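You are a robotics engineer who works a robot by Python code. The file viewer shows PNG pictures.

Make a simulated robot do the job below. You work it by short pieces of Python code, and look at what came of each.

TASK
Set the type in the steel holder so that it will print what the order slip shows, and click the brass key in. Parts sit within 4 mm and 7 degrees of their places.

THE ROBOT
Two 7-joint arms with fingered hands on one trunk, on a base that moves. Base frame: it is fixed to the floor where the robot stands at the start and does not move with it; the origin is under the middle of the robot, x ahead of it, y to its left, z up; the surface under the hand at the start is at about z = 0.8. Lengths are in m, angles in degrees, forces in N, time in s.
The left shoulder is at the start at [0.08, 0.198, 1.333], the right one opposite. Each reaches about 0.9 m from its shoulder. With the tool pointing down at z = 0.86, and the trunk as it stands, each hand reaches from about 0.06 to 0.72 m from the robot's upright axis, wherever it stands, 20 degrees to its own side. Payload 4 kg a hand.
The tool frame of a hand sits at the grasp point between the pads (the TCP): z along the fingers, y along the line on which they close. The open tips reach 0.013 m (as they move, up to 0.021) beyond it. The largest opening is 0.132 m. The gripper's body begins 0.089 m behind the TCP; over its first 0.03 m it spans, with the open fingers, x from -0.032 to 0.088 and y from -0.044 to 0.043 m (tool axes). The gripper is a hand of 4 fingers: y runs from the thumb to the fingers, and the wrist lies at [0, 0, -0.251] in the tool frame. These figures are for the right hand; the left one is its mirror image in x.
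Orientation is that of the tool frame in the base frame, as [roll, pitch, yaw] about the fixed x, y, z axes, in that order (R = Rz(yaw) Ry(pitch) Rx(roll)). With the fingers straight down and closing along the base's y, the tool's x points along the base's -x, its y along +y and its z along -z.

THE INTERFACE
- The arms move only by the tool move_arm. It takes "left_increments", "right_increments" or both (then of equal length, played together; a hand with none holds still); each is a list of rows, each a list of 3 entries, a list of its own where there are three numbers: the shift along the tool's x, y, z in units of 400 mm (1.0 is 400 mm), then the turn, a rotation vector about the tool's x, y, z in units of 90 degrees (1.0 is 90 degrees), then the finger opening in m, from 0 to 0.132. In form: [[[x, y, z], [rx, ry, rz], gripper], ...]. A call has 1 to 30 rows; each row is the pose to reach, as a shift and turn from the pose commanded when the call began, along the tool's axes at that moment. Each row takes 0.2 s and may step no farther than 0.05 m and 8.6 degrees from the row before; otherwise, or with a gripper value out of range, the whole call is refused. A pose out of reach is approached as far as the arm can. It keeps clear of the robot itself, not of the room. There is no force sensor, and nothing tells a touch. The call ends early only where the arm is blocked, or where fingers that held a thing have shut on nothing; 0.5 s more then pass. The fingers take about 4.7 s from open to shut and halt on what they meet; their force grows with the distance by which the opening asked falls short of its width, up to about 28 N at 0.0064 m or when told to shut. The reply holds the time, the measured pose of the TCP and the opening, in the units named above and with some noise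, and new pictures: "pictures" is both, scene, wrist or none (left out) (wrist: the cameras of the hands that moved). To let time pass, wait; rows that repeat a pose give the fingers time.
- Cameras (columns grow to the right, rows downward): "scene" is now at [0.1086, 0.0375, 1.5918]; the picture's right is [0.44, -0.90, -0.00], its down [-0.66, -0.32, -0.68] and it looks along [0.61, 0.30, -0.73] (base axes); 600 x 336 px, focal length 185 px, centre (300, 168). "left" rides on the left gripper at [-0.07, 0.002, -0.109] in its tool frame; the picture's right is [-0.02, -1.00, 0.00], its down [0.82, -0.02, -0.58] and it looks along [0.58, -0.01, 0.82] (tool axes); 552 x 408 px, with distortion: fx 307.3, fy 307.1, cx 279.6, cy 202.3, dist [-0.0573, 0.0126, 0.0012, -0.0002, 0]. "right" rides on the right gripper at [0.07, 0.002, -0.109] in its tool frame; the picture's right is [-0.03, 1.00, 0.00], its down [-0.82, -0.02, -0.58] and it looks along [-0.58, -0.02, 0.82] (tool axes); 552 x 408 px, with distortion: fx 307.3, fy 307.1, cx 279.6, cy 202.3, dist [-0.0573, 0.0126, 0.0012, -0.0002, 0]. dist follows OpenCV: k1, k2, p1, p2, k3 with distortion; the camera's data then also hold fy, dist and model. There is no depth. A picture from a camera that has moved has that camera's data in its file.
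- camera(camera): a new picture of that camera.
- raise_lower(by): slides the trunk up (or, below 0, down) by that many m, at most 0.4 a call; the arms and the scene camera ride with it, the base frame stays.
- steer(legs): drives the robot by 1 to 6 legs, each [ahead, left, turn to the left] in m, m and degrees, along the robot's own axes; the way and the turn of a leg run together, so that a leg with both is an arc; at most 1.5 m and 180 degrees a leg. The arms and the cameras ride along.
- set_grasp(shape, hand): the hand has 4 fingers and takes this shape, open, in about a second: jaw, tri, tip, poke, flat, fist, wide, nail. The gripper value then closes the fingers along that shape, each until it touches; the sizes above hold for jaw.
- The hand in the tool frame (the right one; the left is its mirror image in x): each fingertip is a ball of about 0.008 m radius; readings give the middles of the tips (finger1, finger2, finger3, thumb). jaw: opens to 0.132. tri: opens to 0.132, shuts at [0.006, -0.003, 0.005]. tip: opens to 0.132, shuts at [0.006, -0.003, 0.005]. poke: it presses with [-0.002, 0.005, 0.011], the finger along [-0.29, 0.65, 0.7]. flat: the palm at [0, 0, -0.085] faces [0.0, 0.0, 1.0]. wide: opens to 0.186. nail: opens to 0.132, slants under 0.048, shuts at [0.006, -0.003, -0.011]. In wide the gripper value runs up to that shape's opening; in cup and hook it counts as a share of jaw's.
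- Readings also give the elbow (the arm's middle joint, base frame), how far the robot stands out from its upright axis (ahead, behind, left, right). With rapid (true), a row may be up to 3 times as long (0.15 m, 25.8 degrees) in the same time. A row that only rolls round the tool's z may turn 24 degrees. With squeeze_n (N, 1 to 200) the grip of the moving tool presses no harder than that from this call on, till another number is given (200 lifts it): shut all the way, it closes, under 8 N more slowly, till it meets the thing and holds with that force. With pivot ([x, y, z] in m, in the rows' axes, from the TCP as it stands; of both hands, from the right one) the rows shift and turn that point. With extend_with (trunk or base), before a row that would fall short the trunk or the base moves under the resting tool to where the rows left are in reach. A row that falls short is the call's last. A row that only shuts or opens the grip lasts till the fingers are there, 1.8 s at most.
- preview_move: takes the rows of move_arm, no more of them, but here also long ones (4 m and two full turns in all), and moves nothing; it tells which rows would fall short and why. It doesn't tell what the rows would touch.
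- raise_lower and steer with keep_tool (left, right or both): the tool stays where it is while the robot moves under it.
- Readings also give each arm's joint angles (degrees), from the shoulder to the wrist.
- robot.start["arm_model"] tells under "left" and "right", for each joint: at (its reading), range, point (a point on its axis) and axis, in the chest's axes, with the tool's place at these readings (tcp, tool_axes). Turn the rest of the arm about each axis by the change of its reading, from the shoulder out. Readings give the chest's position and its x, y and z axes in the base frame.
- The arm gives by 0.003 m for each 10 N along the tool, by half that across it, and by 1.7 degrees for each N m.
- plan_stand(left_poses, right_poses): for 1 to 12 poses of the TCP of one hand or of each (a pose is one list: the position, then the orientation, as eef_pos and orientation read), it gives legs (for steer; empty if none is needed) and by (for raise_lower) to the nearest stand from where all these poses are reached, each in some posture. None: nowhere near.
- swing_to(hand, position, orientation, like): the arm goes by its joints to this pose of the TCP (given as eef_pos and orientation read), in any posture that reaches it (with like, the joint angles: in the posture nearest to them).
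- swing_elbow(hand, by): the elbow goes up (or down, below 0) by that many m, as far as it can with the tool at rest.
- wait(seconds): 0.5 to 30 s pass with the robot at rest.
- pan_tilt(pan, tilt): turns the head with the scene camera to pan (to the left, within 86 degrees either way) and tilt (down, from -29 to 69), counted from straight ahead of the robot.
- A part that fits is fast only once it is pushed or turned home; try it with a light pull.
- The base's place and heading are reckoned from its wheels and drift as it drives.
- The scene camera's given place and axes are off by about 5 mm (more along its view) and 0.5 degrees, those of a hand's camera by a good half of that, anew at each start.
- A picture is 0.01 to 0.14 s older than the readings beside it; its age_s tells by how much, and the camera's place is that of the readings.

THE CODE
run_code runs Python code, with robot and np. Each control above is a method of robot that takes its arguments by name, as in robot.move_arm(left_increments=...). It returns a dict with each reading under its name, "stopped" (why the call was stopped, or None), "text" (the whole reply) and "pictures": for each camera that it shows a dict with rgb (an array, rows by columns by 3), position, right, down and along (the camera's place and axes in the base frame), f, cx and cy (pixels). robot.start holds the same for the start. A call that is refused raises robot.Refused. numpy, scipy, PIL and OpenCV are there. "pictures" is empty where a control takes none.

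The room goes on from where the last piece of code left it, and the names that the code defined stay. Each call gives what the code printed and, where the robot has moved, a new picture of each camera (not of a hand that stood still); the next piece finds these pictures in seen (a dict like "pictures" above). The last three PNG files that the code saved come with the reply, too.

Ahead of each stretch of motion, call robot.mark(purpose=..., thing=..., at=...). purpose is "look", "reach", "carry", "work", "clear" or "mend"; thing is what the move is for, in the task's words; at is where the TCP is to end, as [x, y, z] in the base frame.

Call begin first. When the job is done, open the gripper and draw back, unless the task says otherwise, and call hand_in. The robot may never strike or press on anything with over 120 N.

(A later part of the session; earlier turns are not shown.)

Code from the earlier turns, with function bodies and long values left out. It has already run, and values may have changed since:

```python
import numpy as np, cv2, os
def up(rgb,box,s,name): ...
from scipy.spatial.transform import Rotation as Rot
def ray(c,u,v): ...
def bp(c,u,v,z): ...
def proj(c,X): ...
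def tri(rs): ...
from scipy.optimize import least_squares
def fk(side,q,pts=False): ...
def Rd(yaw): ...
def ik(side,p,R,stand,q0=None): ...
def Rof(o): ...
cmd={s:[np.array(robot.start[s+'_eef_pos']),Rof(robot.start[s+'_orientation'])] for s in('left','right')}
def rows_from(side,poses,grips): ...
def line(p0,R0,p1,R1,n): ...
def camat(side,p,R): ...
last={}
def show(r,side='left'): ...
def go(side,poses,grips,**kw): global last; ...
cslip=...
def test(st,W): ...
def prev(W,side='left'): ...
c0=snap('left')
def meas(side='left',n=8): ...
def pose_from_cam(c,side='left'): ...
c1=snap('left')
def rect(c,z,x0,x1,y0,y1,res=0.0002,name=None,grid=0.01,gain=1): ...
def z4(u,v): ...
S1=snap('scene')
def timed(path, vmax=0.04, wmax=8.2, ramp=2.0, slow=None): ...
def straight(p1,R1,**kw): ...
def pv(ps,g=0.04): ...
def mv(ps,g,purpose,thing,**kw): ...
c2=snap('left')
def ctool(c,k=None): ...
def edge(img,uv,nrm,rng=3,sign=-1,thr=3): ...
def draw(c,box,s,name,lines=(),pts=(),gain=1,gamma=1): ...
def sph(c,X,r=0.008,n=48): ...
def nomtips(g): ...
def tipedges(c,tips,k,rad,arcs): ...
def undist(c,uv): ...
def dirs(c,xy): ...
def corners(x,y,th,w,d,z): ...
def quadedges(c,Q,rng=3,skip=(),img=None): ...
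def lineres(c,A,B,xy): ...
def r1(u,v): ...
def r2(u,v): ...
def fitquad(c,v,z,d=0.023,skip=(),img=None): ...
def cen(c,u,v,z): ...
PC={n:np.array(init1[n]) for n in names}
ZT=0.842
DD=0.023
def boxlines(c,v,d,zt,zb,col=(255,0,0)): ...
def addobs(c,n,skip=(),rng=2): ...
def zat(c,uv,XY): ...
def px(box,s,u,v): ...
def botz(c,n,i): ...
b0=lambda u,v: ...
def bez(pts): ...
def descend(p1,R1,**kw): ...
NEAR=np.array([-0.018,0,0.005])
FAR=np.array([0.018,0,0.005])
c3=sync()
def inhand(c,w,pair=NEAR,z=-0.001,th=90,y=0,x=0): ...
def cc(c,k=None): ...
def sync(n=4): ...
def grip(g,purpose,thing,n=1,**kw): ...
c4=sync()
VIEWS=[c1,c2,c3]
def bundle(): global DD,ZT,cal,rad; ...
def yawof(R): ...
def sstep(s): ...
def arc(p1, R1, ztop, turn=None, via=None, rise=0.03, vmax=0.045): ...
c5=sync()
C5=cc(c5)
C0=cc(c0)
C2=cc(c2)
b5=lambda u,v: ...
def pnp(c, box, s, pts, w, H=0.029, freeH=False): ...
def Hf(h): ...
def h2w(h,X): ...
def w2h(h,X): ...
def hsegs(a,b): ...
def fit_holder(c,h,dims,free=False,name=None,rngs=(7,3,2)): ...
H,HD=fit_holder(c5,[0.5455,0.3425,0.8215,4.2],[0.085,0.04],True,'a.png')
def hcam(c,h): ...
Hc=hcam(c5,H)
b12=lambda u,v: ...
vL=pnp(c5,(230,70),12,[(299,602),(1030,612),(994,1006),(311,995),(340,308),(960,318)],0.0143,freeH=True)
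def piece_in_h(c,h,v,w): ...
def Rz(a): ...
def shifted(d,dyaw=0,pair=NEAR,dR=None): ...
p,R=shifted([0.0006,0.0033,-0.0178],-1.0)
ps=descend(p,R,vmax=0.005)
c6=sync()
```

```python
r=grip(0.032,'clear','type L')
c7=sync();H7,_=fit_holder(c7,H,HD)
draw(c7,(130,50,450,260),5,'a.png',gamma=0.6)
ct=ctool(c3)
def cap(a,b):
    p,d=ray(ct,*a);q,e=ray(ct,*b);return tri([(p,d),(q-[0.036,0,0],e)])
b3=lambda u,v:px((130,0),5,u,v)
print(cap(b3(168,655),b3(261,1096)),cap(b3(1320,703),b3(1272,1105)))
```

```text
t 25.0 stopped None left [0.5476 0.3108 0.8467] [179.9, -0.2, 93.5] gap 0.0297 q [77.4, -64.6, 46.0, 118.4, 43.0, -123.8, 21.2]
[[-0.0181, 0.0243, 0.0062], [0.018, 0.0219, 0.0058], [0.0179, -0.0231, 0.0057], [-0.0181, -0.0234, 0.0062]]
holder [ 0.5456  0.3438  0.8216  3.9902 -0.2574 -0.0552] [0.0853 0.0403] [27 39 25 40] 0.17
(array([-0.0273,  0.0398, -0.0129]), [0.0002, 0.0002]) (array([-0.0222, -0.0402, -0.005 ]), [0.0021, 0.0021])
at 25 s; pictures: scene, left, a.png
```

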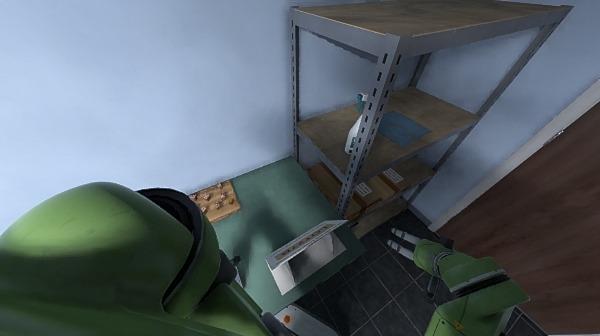

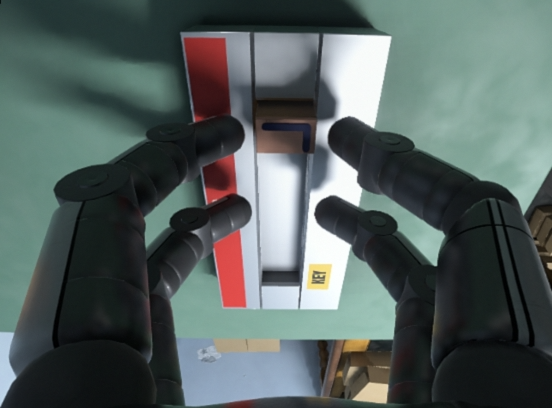

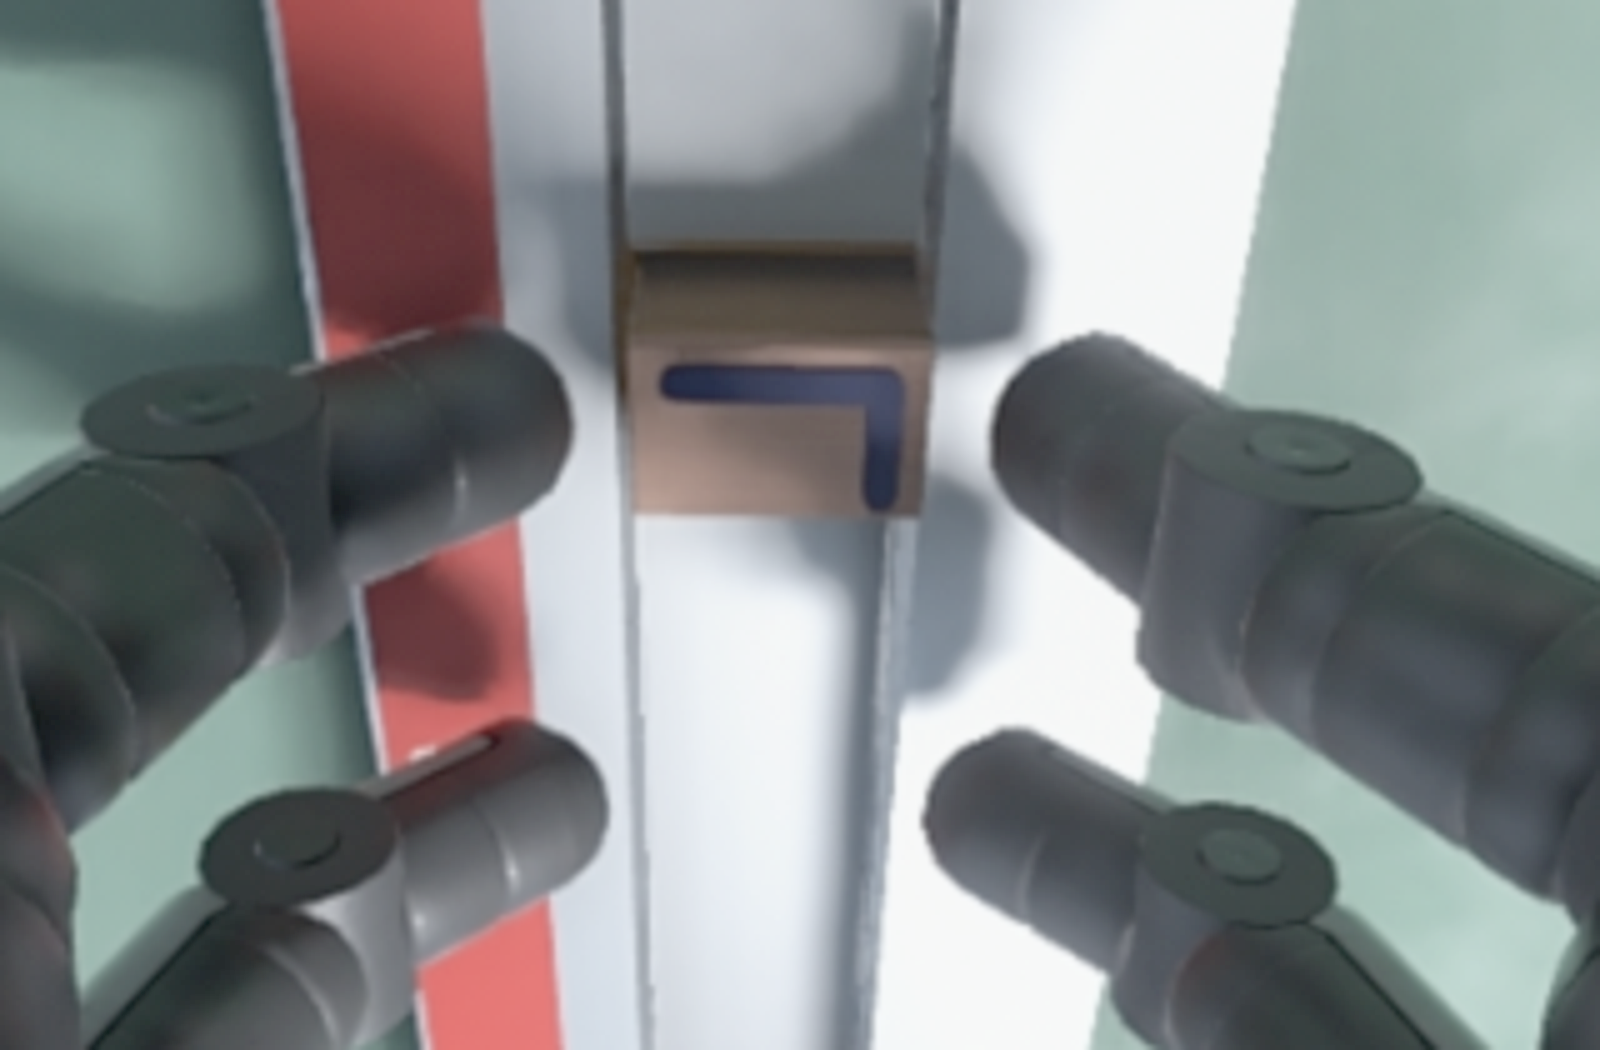

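```python
vv=pnp(c7,(130,50),5,[(628,346),(932,351),(919,519),(634,514),(640,228),(915,232)],0.0143,freeH=True);piece_in_h(c7,H7,vv,0.0143)
kp=[px((330,0),8,*p) for p in[(352,312),(553,534),(400,690),(194,484)]]
kq=np.array([bp(cc(c1),*p,0.836) for p in kp]);print(kq,np.linalg.norm(kq-np.roll(kq,1,0),axis=1))
print('key corner',tri([ray(cc(c1),*kp[1]),ray(cc(c0),*px((0,40),5,621,634))]), 'bottom',zat(cc(c1),px((330,0),8,262,268),kq[0]))
PC['K']=np.r_[kq.mean(0)[:2],143,0.0142]
def boxdist(X,v):
    q=np.abs((X-[v[0],v[1],ZT-0.013])@Rz(v[2]))-[DD/2,v[3]/2,0.0145]
    return np.linalg.norm(np.maximum(q,0),axis=1)+np.minimum(q.max(1),0)
def Rt(yaw,tilt): return Rd(yaw)@Rot.from_euler('y',tilt,degrees=True).as_matrix()   # tilt>0 raises the far pair
def clear(n,yaw,pair,tilt,g,others,depth=0.007):
    R=Rt(yaw,tilt);p=np.r_[PC[n][:2],ZT-depth]-R@pair;pts=[];rs=[]
    for x in(-0.018,0.018):
        for gg in (np.linspace(0,g,8) if x!=pair[0] else [g]):
            for sg in(1,-1):
                for s in np.linspace(0,1,6): pts.append([x,sg*(gg/2+0.008+0.014*s),0.005-0.018*s]);rs.append(0.0081+0.0015*s)
    X=np.array(pts)@R.T+p
    return min((round(float((boxdist(X,PC[o])-rs).min()*1000),1),o) for o in others if o!=n)
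for n,others in(('O','T27BP5K'),('T','O27BP5K'),('T','27BP5K'),('O','27BP5K'),('2','7BP5K'),('7','BP5K'),('B','P5K'),('K','P5')):
    y=PC[n][2]+90
    print(n,others,round(y),'NEAR',[clear(n,y,NEAR,t,0.031,others) for t in(0,10,15,20,25,30)])
    print('            FAR ',[clear(n,y,FAR,-t,0.031,others) for t in(0,10,15,20,25,30)])
```

```text
pos [-0.0177  0.0002  0.0063] rot [ 0.3788 -5.5112 -0.6342] H 0.023554142363341045 rms 0.4429092361813111 bottom near edge [-0.0271  0.0002  0.0291]
top [-0.0002 -0.0508  0.0185] bottom [-0.0003 -0.0529 -0.005 ] bottom near [-0.0003 -0.06   -0.0043] rpy [-179.6374    5.0525   90.1595]
[[0.8926 0.2047 0.836 ]
 [0.874  0.2187 0.836 ]
 [0.883  0.2309 0.836 ]
 [0.9019 0.217  0.836 ]] [0.0154 0.0233 0.0152 0.0234]
key corner (array([0.8731, 0.2189, 0.8317]), [0.0009, 0.0009]) bottom 0.8084610215619386
O T27BP5K 115 NEAR [(-4.6, 'T'), (-3.5, 'T'), (-2.7, 'T'), (-0.8, 'T'), (1.9, 'T'), (4.9, 'T')]
            FAR  [(-5.6, 'P'), (-4.7, 'P'), (-3.9, 'P'), (-1.8, 'P'), (1.1, 'P'), (4.1, 'P')]
T O27BP5K 226 NEAR [(-6.2, 'O'), (-1.8, 'O'), (0.4, 'O'), (2.4, 'O'), (4.5, 'O'), (6.6, 'O')]
            FAR  [(-5.1, '5'), (-4.7, '5'), (-4.1, '5'), (-2.1, '5'), (0.6, '5'), (3.5, '5')]
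T 27BP5K 226 NEAR [(20.8, '2'), (18.6, '2'), (17.5, '2'), (16.4, '2'), (15.3, '2'), (14.3, '2')]
            FAR  [(-5.1, '5'), (-4.7, '5'), (-4.1, '5'), (-2.1, '5'), (0.6, '5'), (3.5, '5')]
O 27BP5K 115 NEAR [(22.4, '2'), (23.3, '2'), (23.8, '2'), (24.2, '2'), (24.6, '2'), (25.0, '2')]
            FAR  [(-5.6, 'P'), (-4.7, 'P'), (-3.9, 'P'), (-1.8, 'P'), (1.1, 'P'), (4.1, 'P')]
2 7BP5K 227 NEAR [(10.1, 'P'), (12.1, 'P'), (13.0, 'P'), (14.3, '5'), (13.2, '5'), (12.1, '5')]
            FAR  [(6.6, 'B'), (7.9, 'B'), (8.6, 'B'), (9.9, 'B'), (11.9, 'B'), (14.3, 'B')]
7 BP5K 112 NEAR [(12.8, 'P'), (14.9, 'P'), (16.3, 'P'), (18.0, 'P'), (19.5, 'P'), (21.2, 'P')]
            FAR  [(17.5, 'P'), (16.4, 'P'), (15.8, 'P'), (15.3, 'P'), (14.7, 'P'), (14.1, 'P')]
B P5K 151 NEAR [(-1.2, '5'), (2.4, '5'), (4.0, '5'), (5.6, '5'), (7.6, '5'), (10.0, '5')]
            FAR  [(34.4, '5'), (31.9, '5'), (30.3, '5'), (28.8, '5'), (27.2, '5'), (25.7, '5')]
K P5 233 NEAR [(28.8, 'P'), (28.8, 'P'), (28.5, 'P'), (27.9, 'P'), (27.2, 'P'), (26.5, 'P')]
            FAR  [(-8.8, 'P'), (-7.6, 'P'), (-6.9, 'P'), (-3.9, 'P'), (-0.8, 'P'), (2.3, 'P')]
at 25 s; pictures: none, as the robot has not moved
```

```python
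H=H7[:4].copy()
WD={'L':0.0143,'O':0.0189,'T':0.0166,'2':0.0152,'7':0.0138,'B':0.0177,'K':0.0155}
def slots():
    v=-0.0591;o={}
    for n in 'LOT27BK':
        v+=0.0008;o[n]=v+WD[n]/2;v+=WD[n]
    return o
VS=slots();print(VS)
def pickpose(n,pair,tilt,dz=0,depth=0.007,flip=0):
    R=Rt(PC[n][2]+90+flip,tilt);return np.r_[PC[n][:2],ZT-depth+dz]-R@pair,R
def placepose(n,pair,tilt,dz=0,depth=0.007):
    R=Rt(H[3]+90,tilt);return h2w(H,[0,VS[n],0.0168-depth+dz])-R@pair,R
now=np.array(last['robot x, y, heading'])
def tonow(st,pose):
    A=Rz(now[2]-st[2]);return A@(pose[0]-[st[0],st[1],0])+[now[0],now[1],0],A@pose[1]
def stand(sx,sy,h): return np.r_[np.array([sx,sy])-(Rz(h)@[0.08,0.198,0])[:2],h]
plan={'O':(FAR,-29,0),'T':(NEAR,0,0),'2':(NEAR,0,0),'7':(FAR,-29,0),'B':(FAR,-33,0),'K':(NEAR,0,-180)}
for st in (now,stand(0.425,0.275,-38),stand(0.41,0.275,-38),stand(0.40,0.27,-36)):
    print(st)
    for n,(pair,t,fl) in plan.items():
        seq=[(np.array([0.7,0.35,0.88]),Rd(120)),pickpose(n,pair,t,0.04,flip=fl),pickpose(n,pair,t,flip=fl),pickpose(n,pair,t,0.04,flip=fl),(np.array([0.7,0.37,0.88]),Rt(120,t)),placepose(n,pair,t,0.04),placepose(n,pair,t,0)]
        qs=[ik('left',*p,(st[0],st[1],st[2],0),[70,0,55,50,45,-125,100 if i<2 else 20])[0].round()[[0,5,6]] for i,p in enumerate([seq[1],seq[2],seq[6]])]
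        print('  ',n,pv([tonow(st,p) for p in seq])[:130],qs)
```

```text
{'L': -0.05115, 'O': -0.033749999999999995, 'T': -0.015199999999999997, '2': 0.001500000000000004, '7': 0.016800000000000002, 'B': 0.033350000000000005, 'K': 0.05075}
[  0.2211   0.1884 -51.9   ]
   O left hand would fall short: row 6 (row 6: joint 1, 2, 6 at its end (1 is at the shoulder); short by 0.019 m and 3.0 degrees; no cl [array([  70., -121.,   54.]), array([  70., -114.,   47.]), array([ 107., -164.,   29.])]
   T every row is in reach [array([  63., -123.,  168.]), array([  63., -116.,  164.]), array([  92., -122.,    6.])]
   2 every row is in reach [array([  58., -117.,  170.]), array([  58., -110.,  166.]), array([  97., -123.,    2.])]
   7 left hand would fall short: row 6, 7 (row 6: joint 1 at its end (1 is at the shoulder); short by 0.069 m and 12.0 degrees; no clea [array([  63., -106.,   44.]), array([ 63., -98.,  37.]), array([ 107., -164.,   26.])]
   B left hand would fall short: row 6, 7 (row 6: joint 1 at its end (1 is at the shoulder); short by 0.102 m and 17.0 degrees; no clea [array([ 75., -93.,  65.]), array([ 75., -86.,  59.]), array([ 107., -164.,   25.])]
   K every row is in reach [array([  50., -133.,   14.]), array([  50., -123.,    7.]), array([ 107., -143.,    5.])]
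[  0.2401   0.1682 -38.    ]
   O left hand would fall short: row 6 (row 6: joint 2, 6 at its end (1 is at the shoulder); short by 0.01 m and 1.0 degrees; another p [array([  53., -119.,   56.]), array([  53., -112.,   49.]), array([  90., -145.,   14.])]
   T every row is in reach [array([  45., -123.,  171.]), array([  45., -116.,  168.]), array([  70., -119.,   13.])]
   2 every row is in reach [array([  42., -115.,  172.]), array([  42., -110.,  169.]), array([  75., -121.,    8.])]
   7 left hand would fall short: row 6 (row 6: joint 2, 6 at its end (1 is at the shoulder); short by 0.018 m and 3.0 degrees; another  [array([  47., -105.,   46.]), array([ 47., -97.,  40.]), array([  98., -149.,    8.])]
   B left hand would fall short: row 6 (row 6: joint 2, 6 at its end (1 is at the shoulder); short by 0.02 m and 3.0 degrees; another p [array([ 58., -92.,  68.]), array([ 58., -85.,  62.]), array([ 103., -153.,    7.])]
   K every row is in reach [array([  33., -133.,   17.]), array([  33., -123.,   10.]), array([  88., -125.,   -3.])]
[  0.2251   0.1682 -38.    ]
   O every row is in reach [array([  52., -118.,   55.]), array([  52., -110.,   48.]), array([  86., -142.,   15.])]
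   T every row is in reach [array([  45., -122.,  171.]), array([  45., -115.,  167.]), array([  67., -121.,   17.])]
   2 every row is in reach [array([  41., -115.,  172.]), array([  41., -108.,  168.]), array([  72., -122.,   12.])]
   7 left hand would fall short: row 6 (row 6: joint 2, 6 at its end (1 is at the shoulder); short by 0.006 m and 1.0 degrees; another  [array([  46., -102.,   44.]), array([ 46., -94.,  37.]), array([  95., -148.,   11.])]
   B left hand would fall short: row 6 (row 6: joint 2, 6 at its end (1 is at the shoulder); short by 0.006 m and 1.0 degrees; another  [array([ 58., -90.,  67.]), array([ 58., -83.,  61.]), array([ 100., -151.,    9.])]
   K every row is in reach [array([  33., -130.,   15.]), array([  33., -121.,    9.]), array([  85., -126.,    1.])]
[  0.2189   0.1568 -36.    ]
   O every row is in reach [array([  51., -117.,   54.]), array([  51., -110.,   47.]), array([  83., -142.,   16.])]
   T every row is in reach [array([  44., -121.,  170.]), array([  44., -114.,  166.]), array([  65., -122.,   17.])]
   2 every row is in reach [array([  40., -114.,  171.]), array([  40., -106.,  167.]), array([  70., -123.,   13.])]
   7 every row is in reach [array([  45., -100.,   42.]), array([ 45., -91.,  35.]), array([  92., -148.,   12.])]
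   B every row is in reach [array([ 56., -89.,  66.]), array([ 56., -82.,  60.]), array([  96., -151.,   10.])]
   K every row is in reach [array([  32., -129.,   13.]), array([  32., -119.,    8.]), array([  82., -126.,    3.])]
at 25 s; pictures: scene
```

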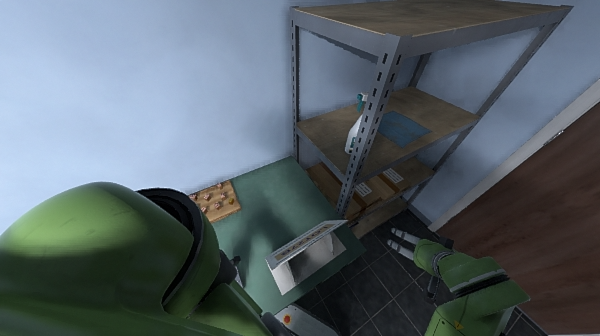

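```python
print('slip corner',tri([ray(cslip,4,55),ray(S1,347,222)]))
p,R=pickpose('O',FAR,-29,0.042)
ps=arc(p,R,0.90,rise=0.02);print(len(ps))
r=mv(ps,0.032,'reach','type O')
c8=sync()
st=stand(0.40,0.27,-36);dh=st[2]-now[2]
leg=(Rz(-now[2]-dh/2)@np.r_[st[:2]-now[:2],0])[:2]/np.sinc(dh/2/180);print(leg,dh)
if tri([ray(cslip,4,55),ray(S1,347,222)])[0][2]<1.01:
    last=robot.steer(legs=[[float(leg[0]),float(leg[1]),float(dh)]],keep_tool='left');show(last);print(last['robot x, y, heading'],last['right_eef_pos'])
    c9=sync()
    draw(c9,(76,0,476,340),4,'a.png',sum([boxlines(cc(c9),PC[n],DD,ZT,ZT-0.027)[:1] for n in 'OT2P5K'],[]),gamma=0.7)
```

```text
slip corner (array([ 0.5068, -0.1388,  1.0078]), [0.0006, 0.0006])
12
t 28.7 stopped None left [0.8914 0.2724 0.8859] [-179.9, 28.9, 115.3] gap 0.0308 q [69.5, -6.0, 53.1, 56.5, 70.8, -121.6, 55.1]
[ 0.0204 -0.0243] 15.899999999999999
t 31.4 stopped None left [0.8921 0.2701 0.8857] [179.8, 28.9, 115.0] gap 0.0308 q [49.9, -1.3, 51.0, 53.4, 68.3, -118.1, 55.9]
[0.2141, 0.1591, -36.1] [0.4428, -0.2401, 1.0556]
at 31 s; pictures: scene, right, left, a.png
```

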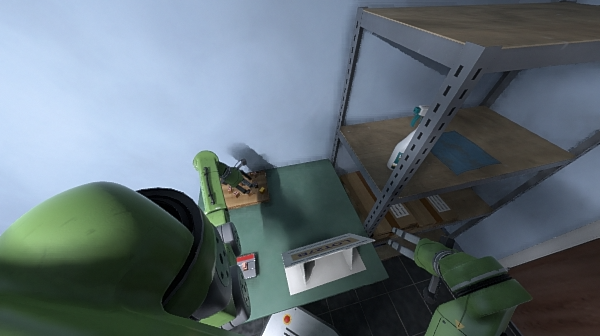

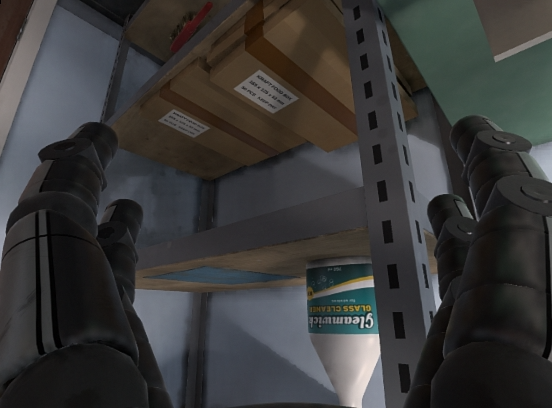

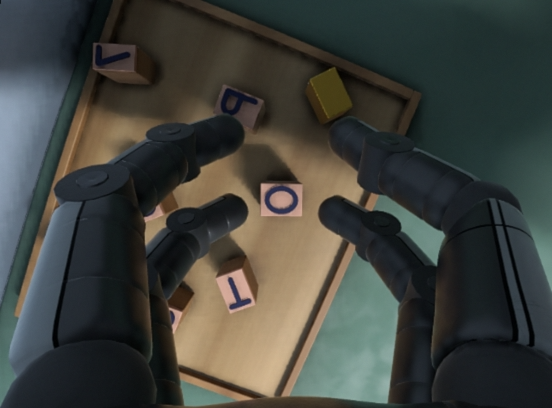

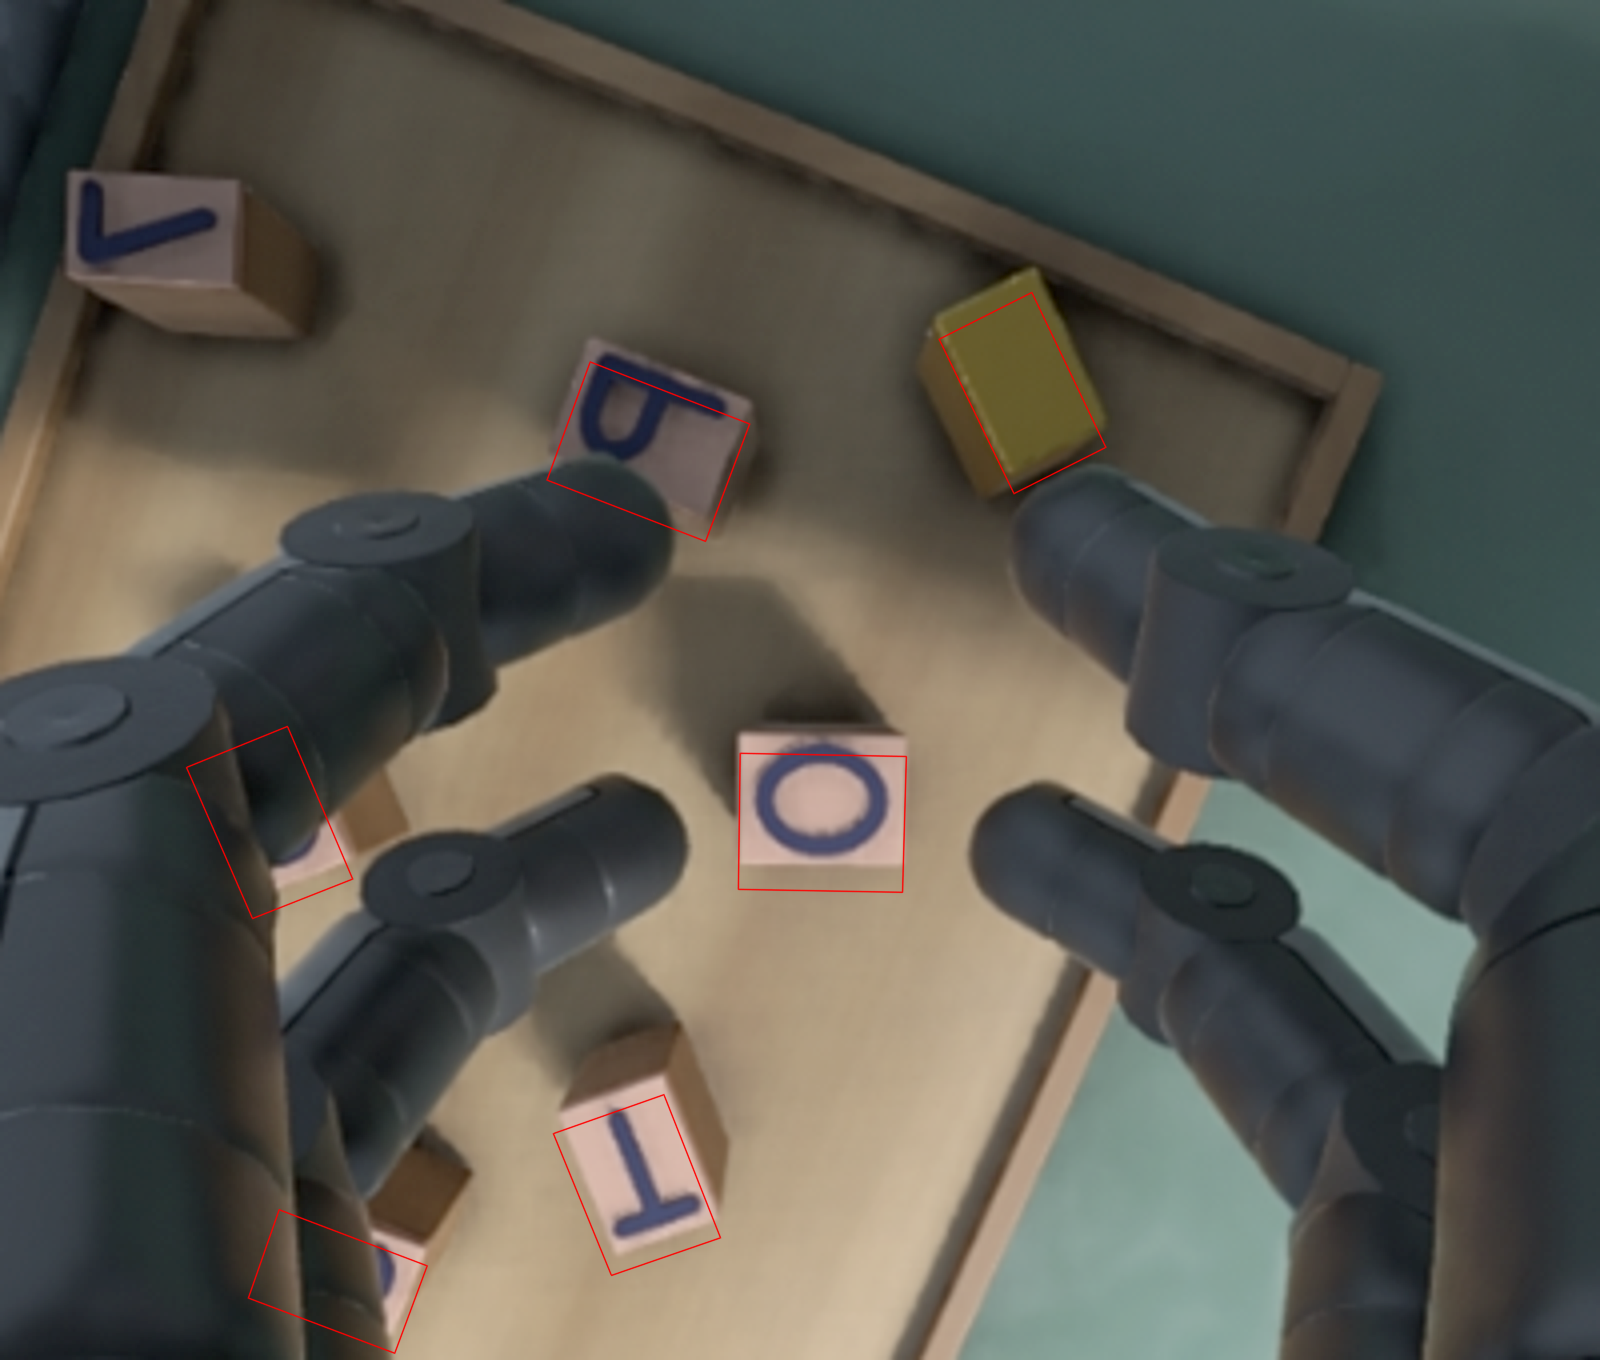

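```python
c8['tcp0']=c8['tcp'];VIEWS.append(c8)
for n in 'OT7': addobs(c8,n,rng=4)
bundle()
def register(c,ns,d0=(0,0),rngs=(4,2,2),freez=True):
    C=cc(c);t=np.r_[d0,0.,0.];m=np.mean([PC[n][:2] for n in ns],0)
    def tf(v,t): return np.r_[m+t[:2]+Rz(t[2])[:2,:2]@(v[:2]-m),v[2]+t[2],v[3]]
    for rng in rngs:
        O=[]
        for n in ns:
            E=quadedges(C,corners(*tf(PC[n],t),DD,ZT+t[3]),rng);O.append((n,np.array([e[0] for e in E]),undist(c,[e[1] for e in E])))
        def f(t):
            out=[[t[3]/(0.002 if freez else 1e-5)]]
            for n,I,xy in O:
                Q=corners(*tf(PC[n],t),DD,ZT+t[3]);out.append(lineres(C,Q[I],Q[(I+1)%4],xy))
            return np.concatenate(out)
        s=least_squares(f,t,x_scale=[1e-3,1e-3,1,1e-3],loss='soft_l1',f_scale=0.5);t=s.x
    print('shift',t,[len(o[1]) for o in O],round(np.std(s.fun),2));return t,lambda v:tf(np.array(v),t)
t,tf=register(c9,'OT7',(0.0015,-0.003))
for n in PC: PC[n]=tf(PC[n])
h=tf([H[0],H[1],H[3],0]);H=np.array([h[0],h[1],H[2],h[2]]);print(H)
t,tf=register(c9,'O',freez=False)
assert np.linalg.norm(t[:2])<0.001
p,R=pickpose('O',FAR,-29,0,depth=0.0065)
r=mv(descend(p,R,vmax=0.013),0.032,'reach','type O')
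c10=sync();print(c10['tips']);t,tf=register(c10,'O')
print('piece in tool',c10['tcp'][1].T@(np.r_[tf(PC['O'])[:2],ZT+t[3]-0.0065]-c10['tcp'][0]))
draw(c10,(130,60,450,330),5,'a.png',boxlines(cc(c10),tf(PC['O']),DD,ZT+t[3],ZT-0.027)[:1],gamma=0.7)
```

```text
L [ 0.8752  0.4018 82.4962  0.0152]
O [ 0.8864  0.2831 25.3633  0.0192]
T [  0.8869   0.343  136.236    0.017 ]
2 [  0.9569   0.3178 137.5011   0.0159]
7 [ 1.0035  0.2529 22.4406  0.0144]
B [ 0.9869  0.3785 61.3653  0.018 ]
P [0.9307 0.2475 5.1922 0.0171]
5 [0.9206 0.3766 4.6787 0.0151]
cal [ 0.0054  0.0027  0.0036  0.0045 -0.0006 -0.0017] rad 0.00812082575781251 ZT 0.8372921383216311 D 0.023381099470889864 rms 0.43584756489635595 0.4485293959716832
[[ 0.0005 -0.0003 -0.0002 -0.0021  0.0009  0.0018]
 [ 0.0006 -0.0006  0.0001  0.0046 -0.0001  0.0011]
 [-0.0014  0.0001 -0.0002 -0.0011  0.0001 -0.0014]
 [-0.0001  0.0012  0.0003  0.0024  0.0014 -0.002 ]]
shift [ 0.0013 -0.0025  0.1268  0.0005] [35, 36, 36] 0.35
[0.5468 0.3405 0.8216 4.117 ]
shift [ 0.     -0.0001  0.496  -0.    ] [35] 0.33
t 33.1 stopped None left [0.8937 0.269  0.8438] [-179.9, 29.0, 115.5] gap 0.0308 q [49.7, 0.5, 45.0, 51.9, 64.1, -110.4, 49.8]
[[-0.0181  0.0243  0.0062]
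 [ 0.0174  0.0241  0.0048]
 [ 0.0173 -0.0235  0.0051]
 [-0.0181 -0.0234  0.0062]]
shift [ 0.0004 -0.002  -0.0796  0.0101] [27] 0.99
piece in tool [ 0.0111 -0.001  -0.0028]
at 33 s; pictures: scene, left, a.png
```

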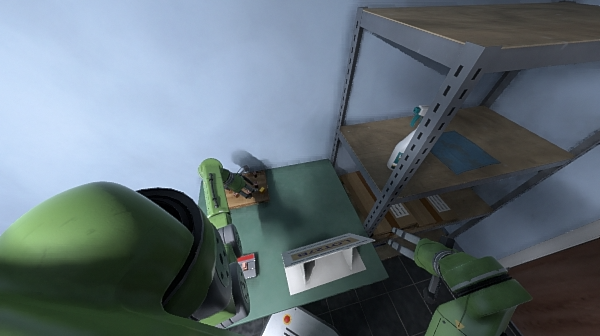

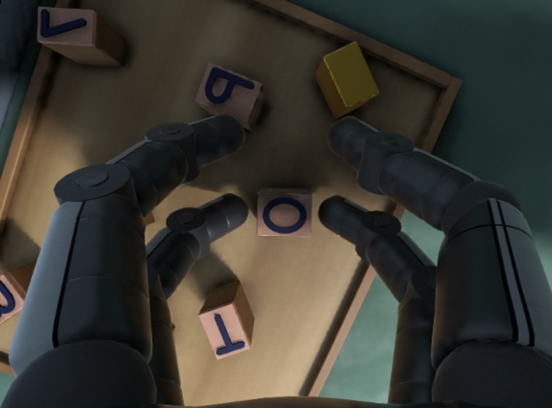

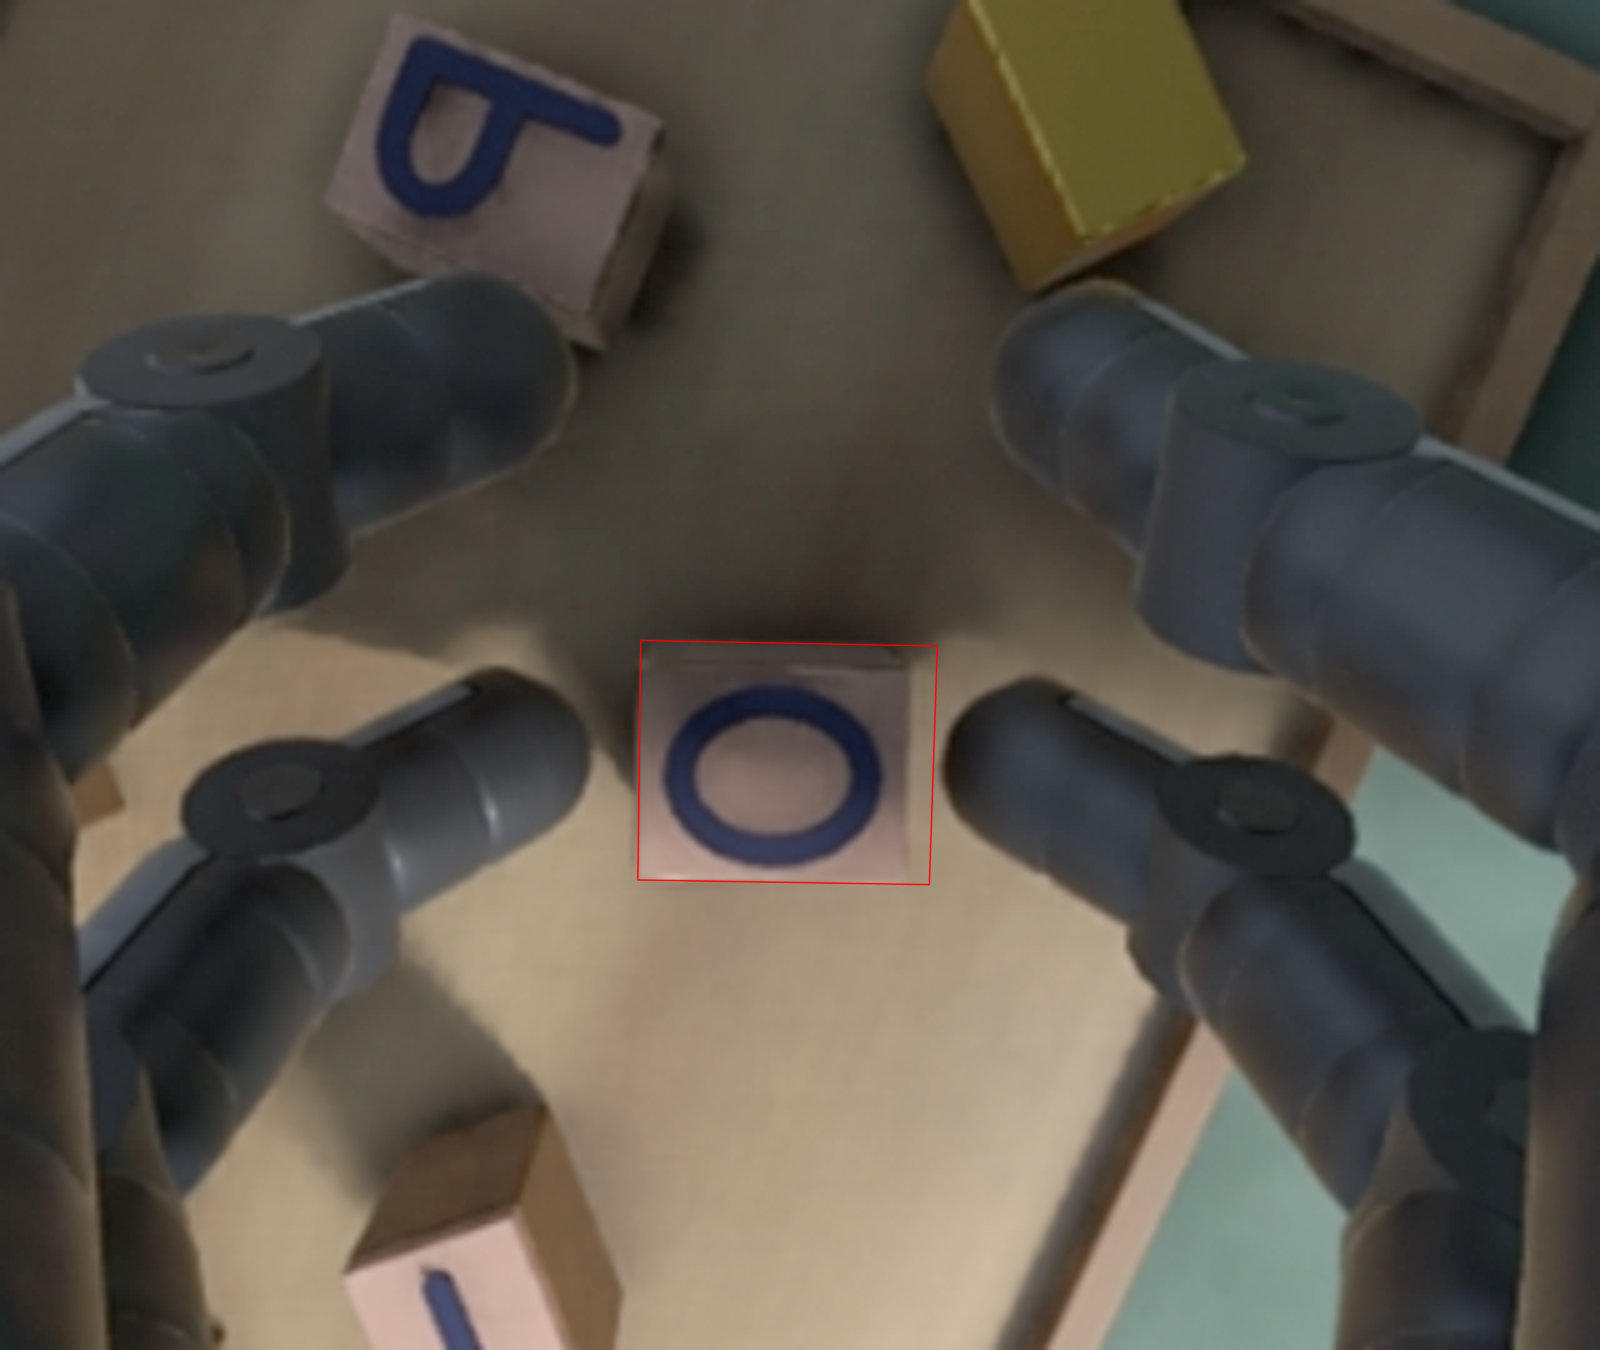

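```python
def pink(c):
    a=c['rgb'].astype(float);return 600*(a[...,0]+a[...,2]-2*a[...,1])/(a.sum(2)+30)
def toppose(c,box,s,pts,w,tilt):
    # top-face corners near-left, near-right, far-right, far-left -> centre in the tool frame, for an upright piece
    ct=ctool(c);uv=np.array([px(box,s,*p) for p in pts]);R0=Rot.from_euler('y',-tilt,degrees=True).as_matrix()
    def model(v):
        w=v[4];M=np.array([[-w/2,DD/2,0],[-w/2,-DD/2,0],[w/2,-DD/2,0],[w/2,DD/2,0]]);return M@(R0@Rz(v[3])).T+v[:3]
    s=least_squares(lambda v:(proj(ct,model(v))-uv).ravel(),[0,0,0,0,w],x_scale=[1e-3]*3+[1,1e-3])
    pair=FAR if s.x[0]>0 else NEAR
    print('top centre',s.x[:3],'from pinch (along, across, down)',R0.T@(s.x[:3]-pair),'yaw',s.x[3].round(1),'w',s.x[4].round(4),'rms',np.std(s.fun).round(2));return s.x
toppose(c10,(130,60),5,[(638,663),(909,668),(904,880),(636,877)],0.019,-29)
r=grip(0.0,'reach','type O',squeeze_n=6)
c11=sync();draw(c11,(210,150,360,270),10,'a.png',gamma=0.6)
```

```text
top centre [ 0.0154 -0.0002 -0.    ] from pinch (along, across, down) [ 0.0002 -0.0002 -0.0057] yaw -0.2 w 0.0187 rms 0.07
t 38.2 stopped None left [0.8936 0.269  0.8438] [-179.9, 28.9, 115.5] gap 0.0082 q [49.7, 0.5, 45.0, 51.9, 64.0, -110.4, 49.8]
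[[-0.0177, 0.0055, 0.0048], [0.0181, 0.0174, 0.0054], [0.018, -0.0173, 0.005], [-0.0186, -0.006, 0.0037]]
at 39 s; pictures: scene, left, a.png
```

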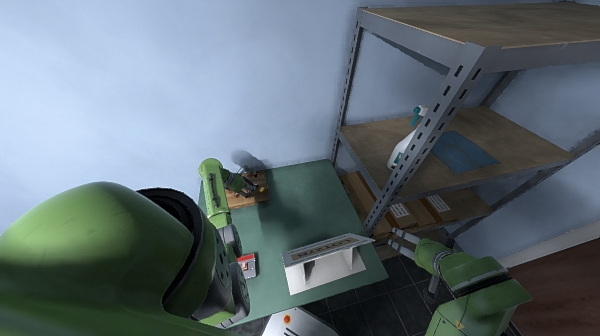

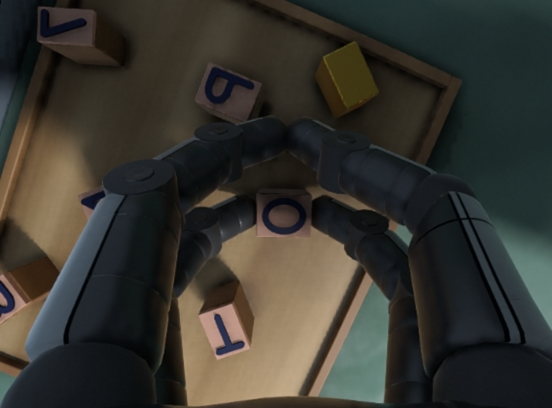

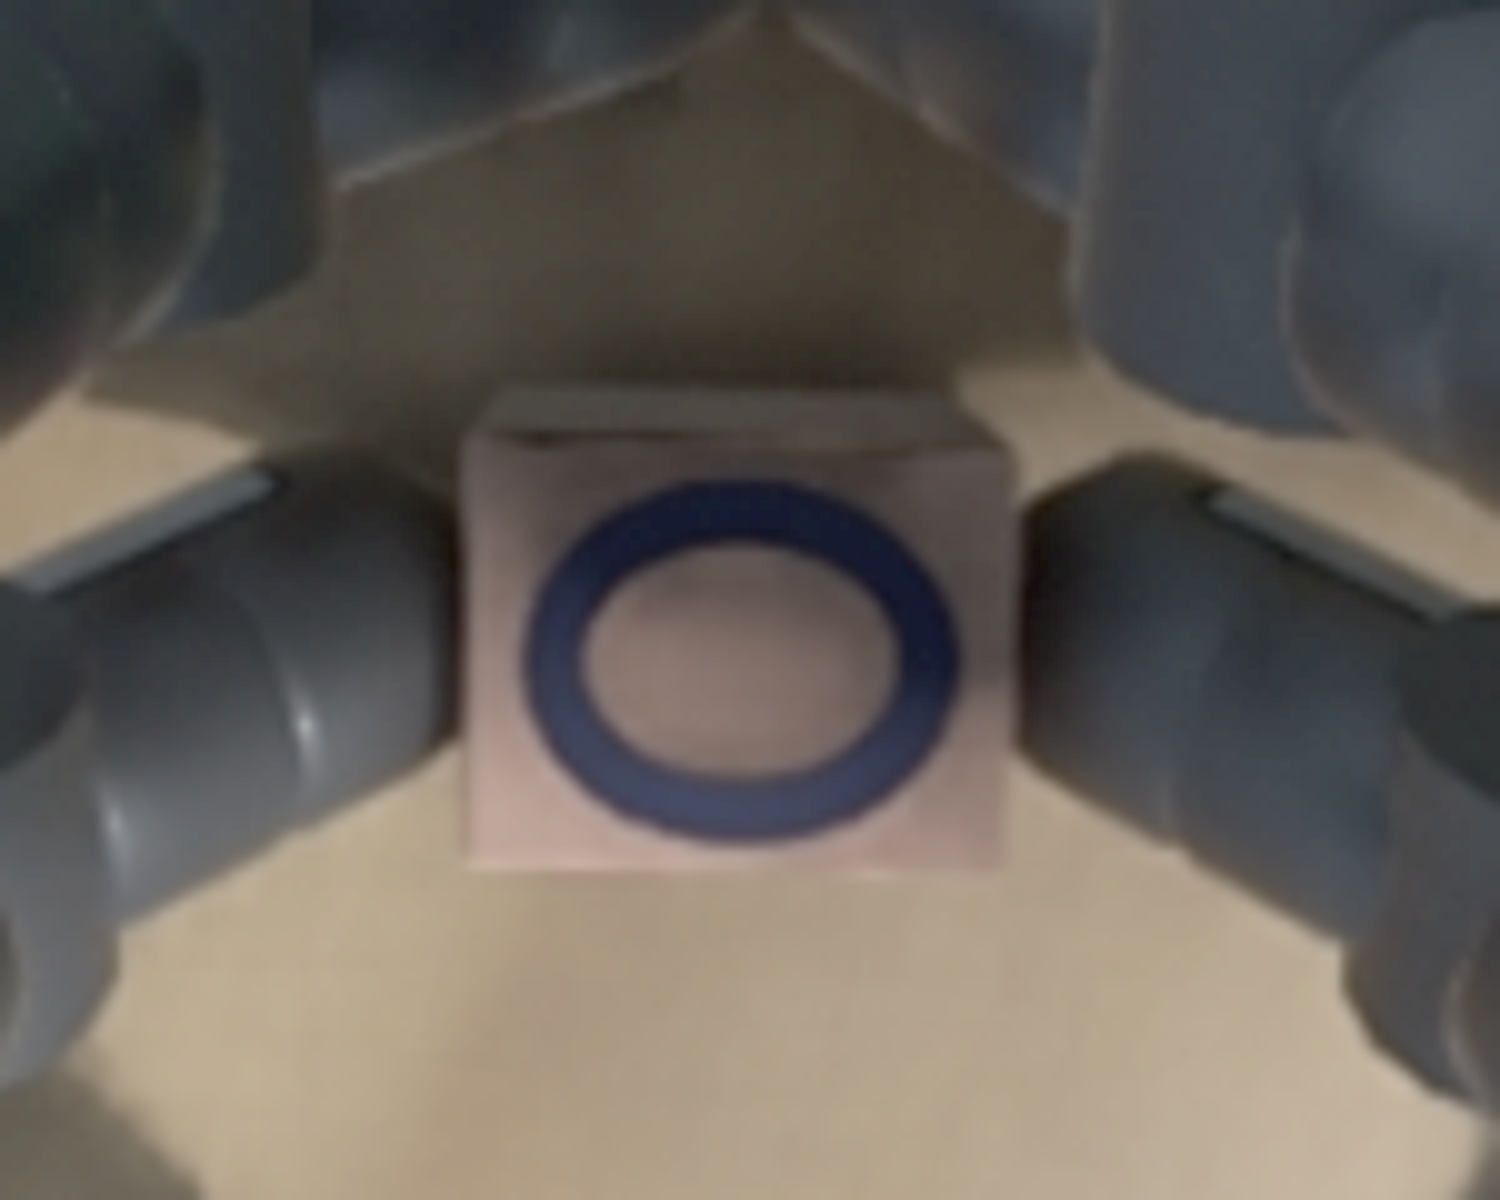

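```python
p0,R0=cmd['left']
r=mv([(p0+[0,0,z],R0) for z in(0.005,0.013,0.021)],0.0,'carry','type O')
c12=sync();print(c12['tips']);draw(c12,(210,150,360,270),10,'a.png',gamma=0.6)
```

```text
t 41.9 stopped None left [0.8919 0.2685 0.8639] [180.0, 28.9, 115.5] gap 0.0082 q [49.7, -0.7, 48.3, 52.5, 65.9, -113.9, 53.0]
[[-0.0177  0.0055  0.0048]
 [ 0.0181  0.0174  0.0054]
 [ 0.018  -0.0173  0.005 ]
 [-0.0186 -0.006   0.0037]]
at 42 s; pictures: scene, left, a.png
```

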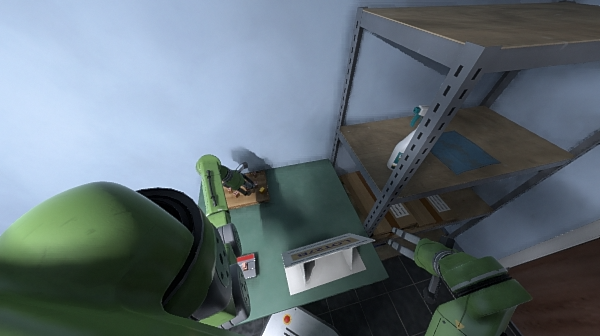

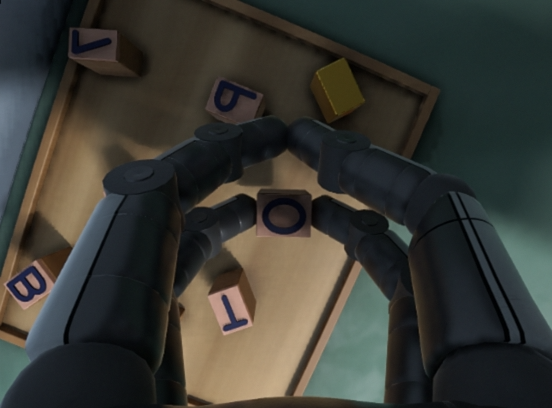

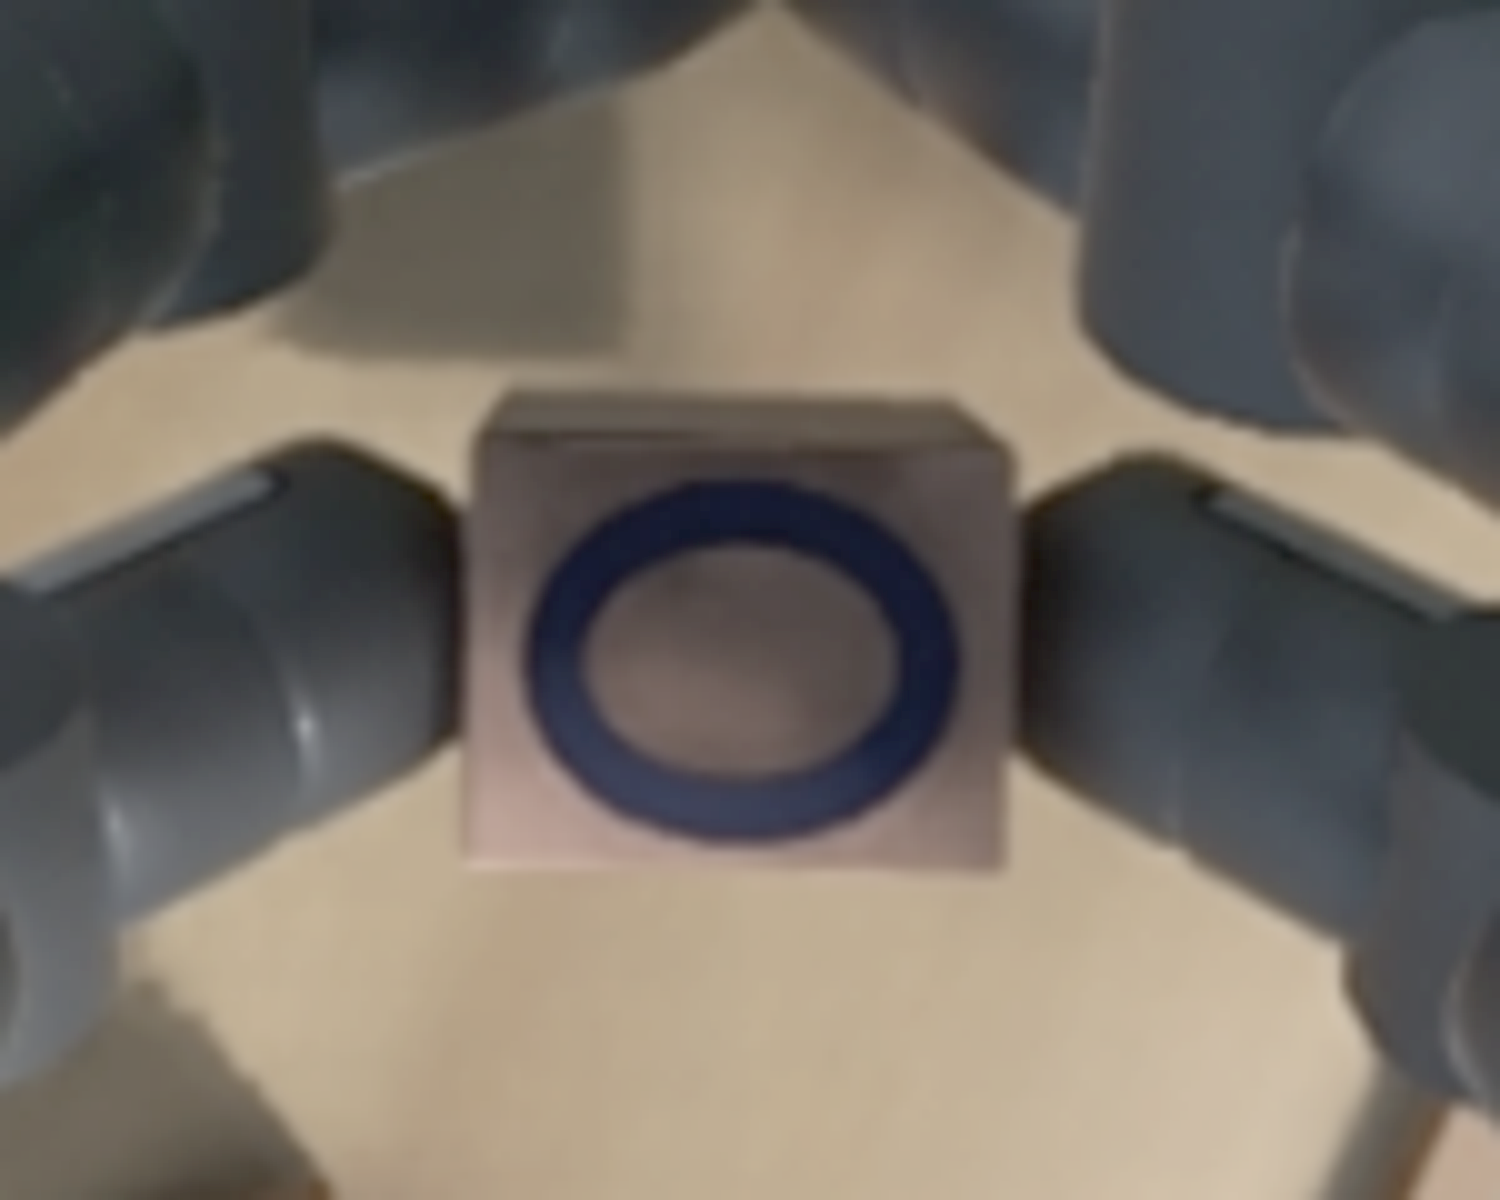

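```python
p,R=placepose('O',FAR,-29,0.018,depth=0.006);p=p+Rz(H[3])@[0,0.006,0]
ps=arc(p,R,0.895,rise=0.008,via=[0.72,0.33]);print(np.array([w2h(H,q[0]+q[1]@FAR) for q in ps[-6:]]))
r=mv(ps,0.0,'carry','type O')
c13=sync();H13,_=fit_holder(c13,H,HD,name='b.png',rngs=(10,4,2));draw(c13,(210,130,360,270),10,'a.png',gamma=0.6)
```

```text
[[ 0.1438 -0.0347  0.0565]
 [ 0.103  -0.0299  0.0548]
 [ 0.0621 -0.0271  0.0514]
 [ 0.0242 -0.0266  0.0449]
 [ 0.0026 -0.0275  0.0348]
 [ 0.     -0.0277  0.0288]]
t 47.4 stopped None left [0.5495 0.2997 0.8648] [-179.9, 29.1, 94.0] gap 0.0083 q [82.4, -63.6, 68.1, 92.6, 90.4, -155.8, 31.5]
holder [ 0.5451  0.3423  0.8215  3.8501 -0.0446 -0.0061] [0.0853 0.0403] [26 36 24 40] 0.26
at 48 s; pictures: scene, left, b.png, a.png
```

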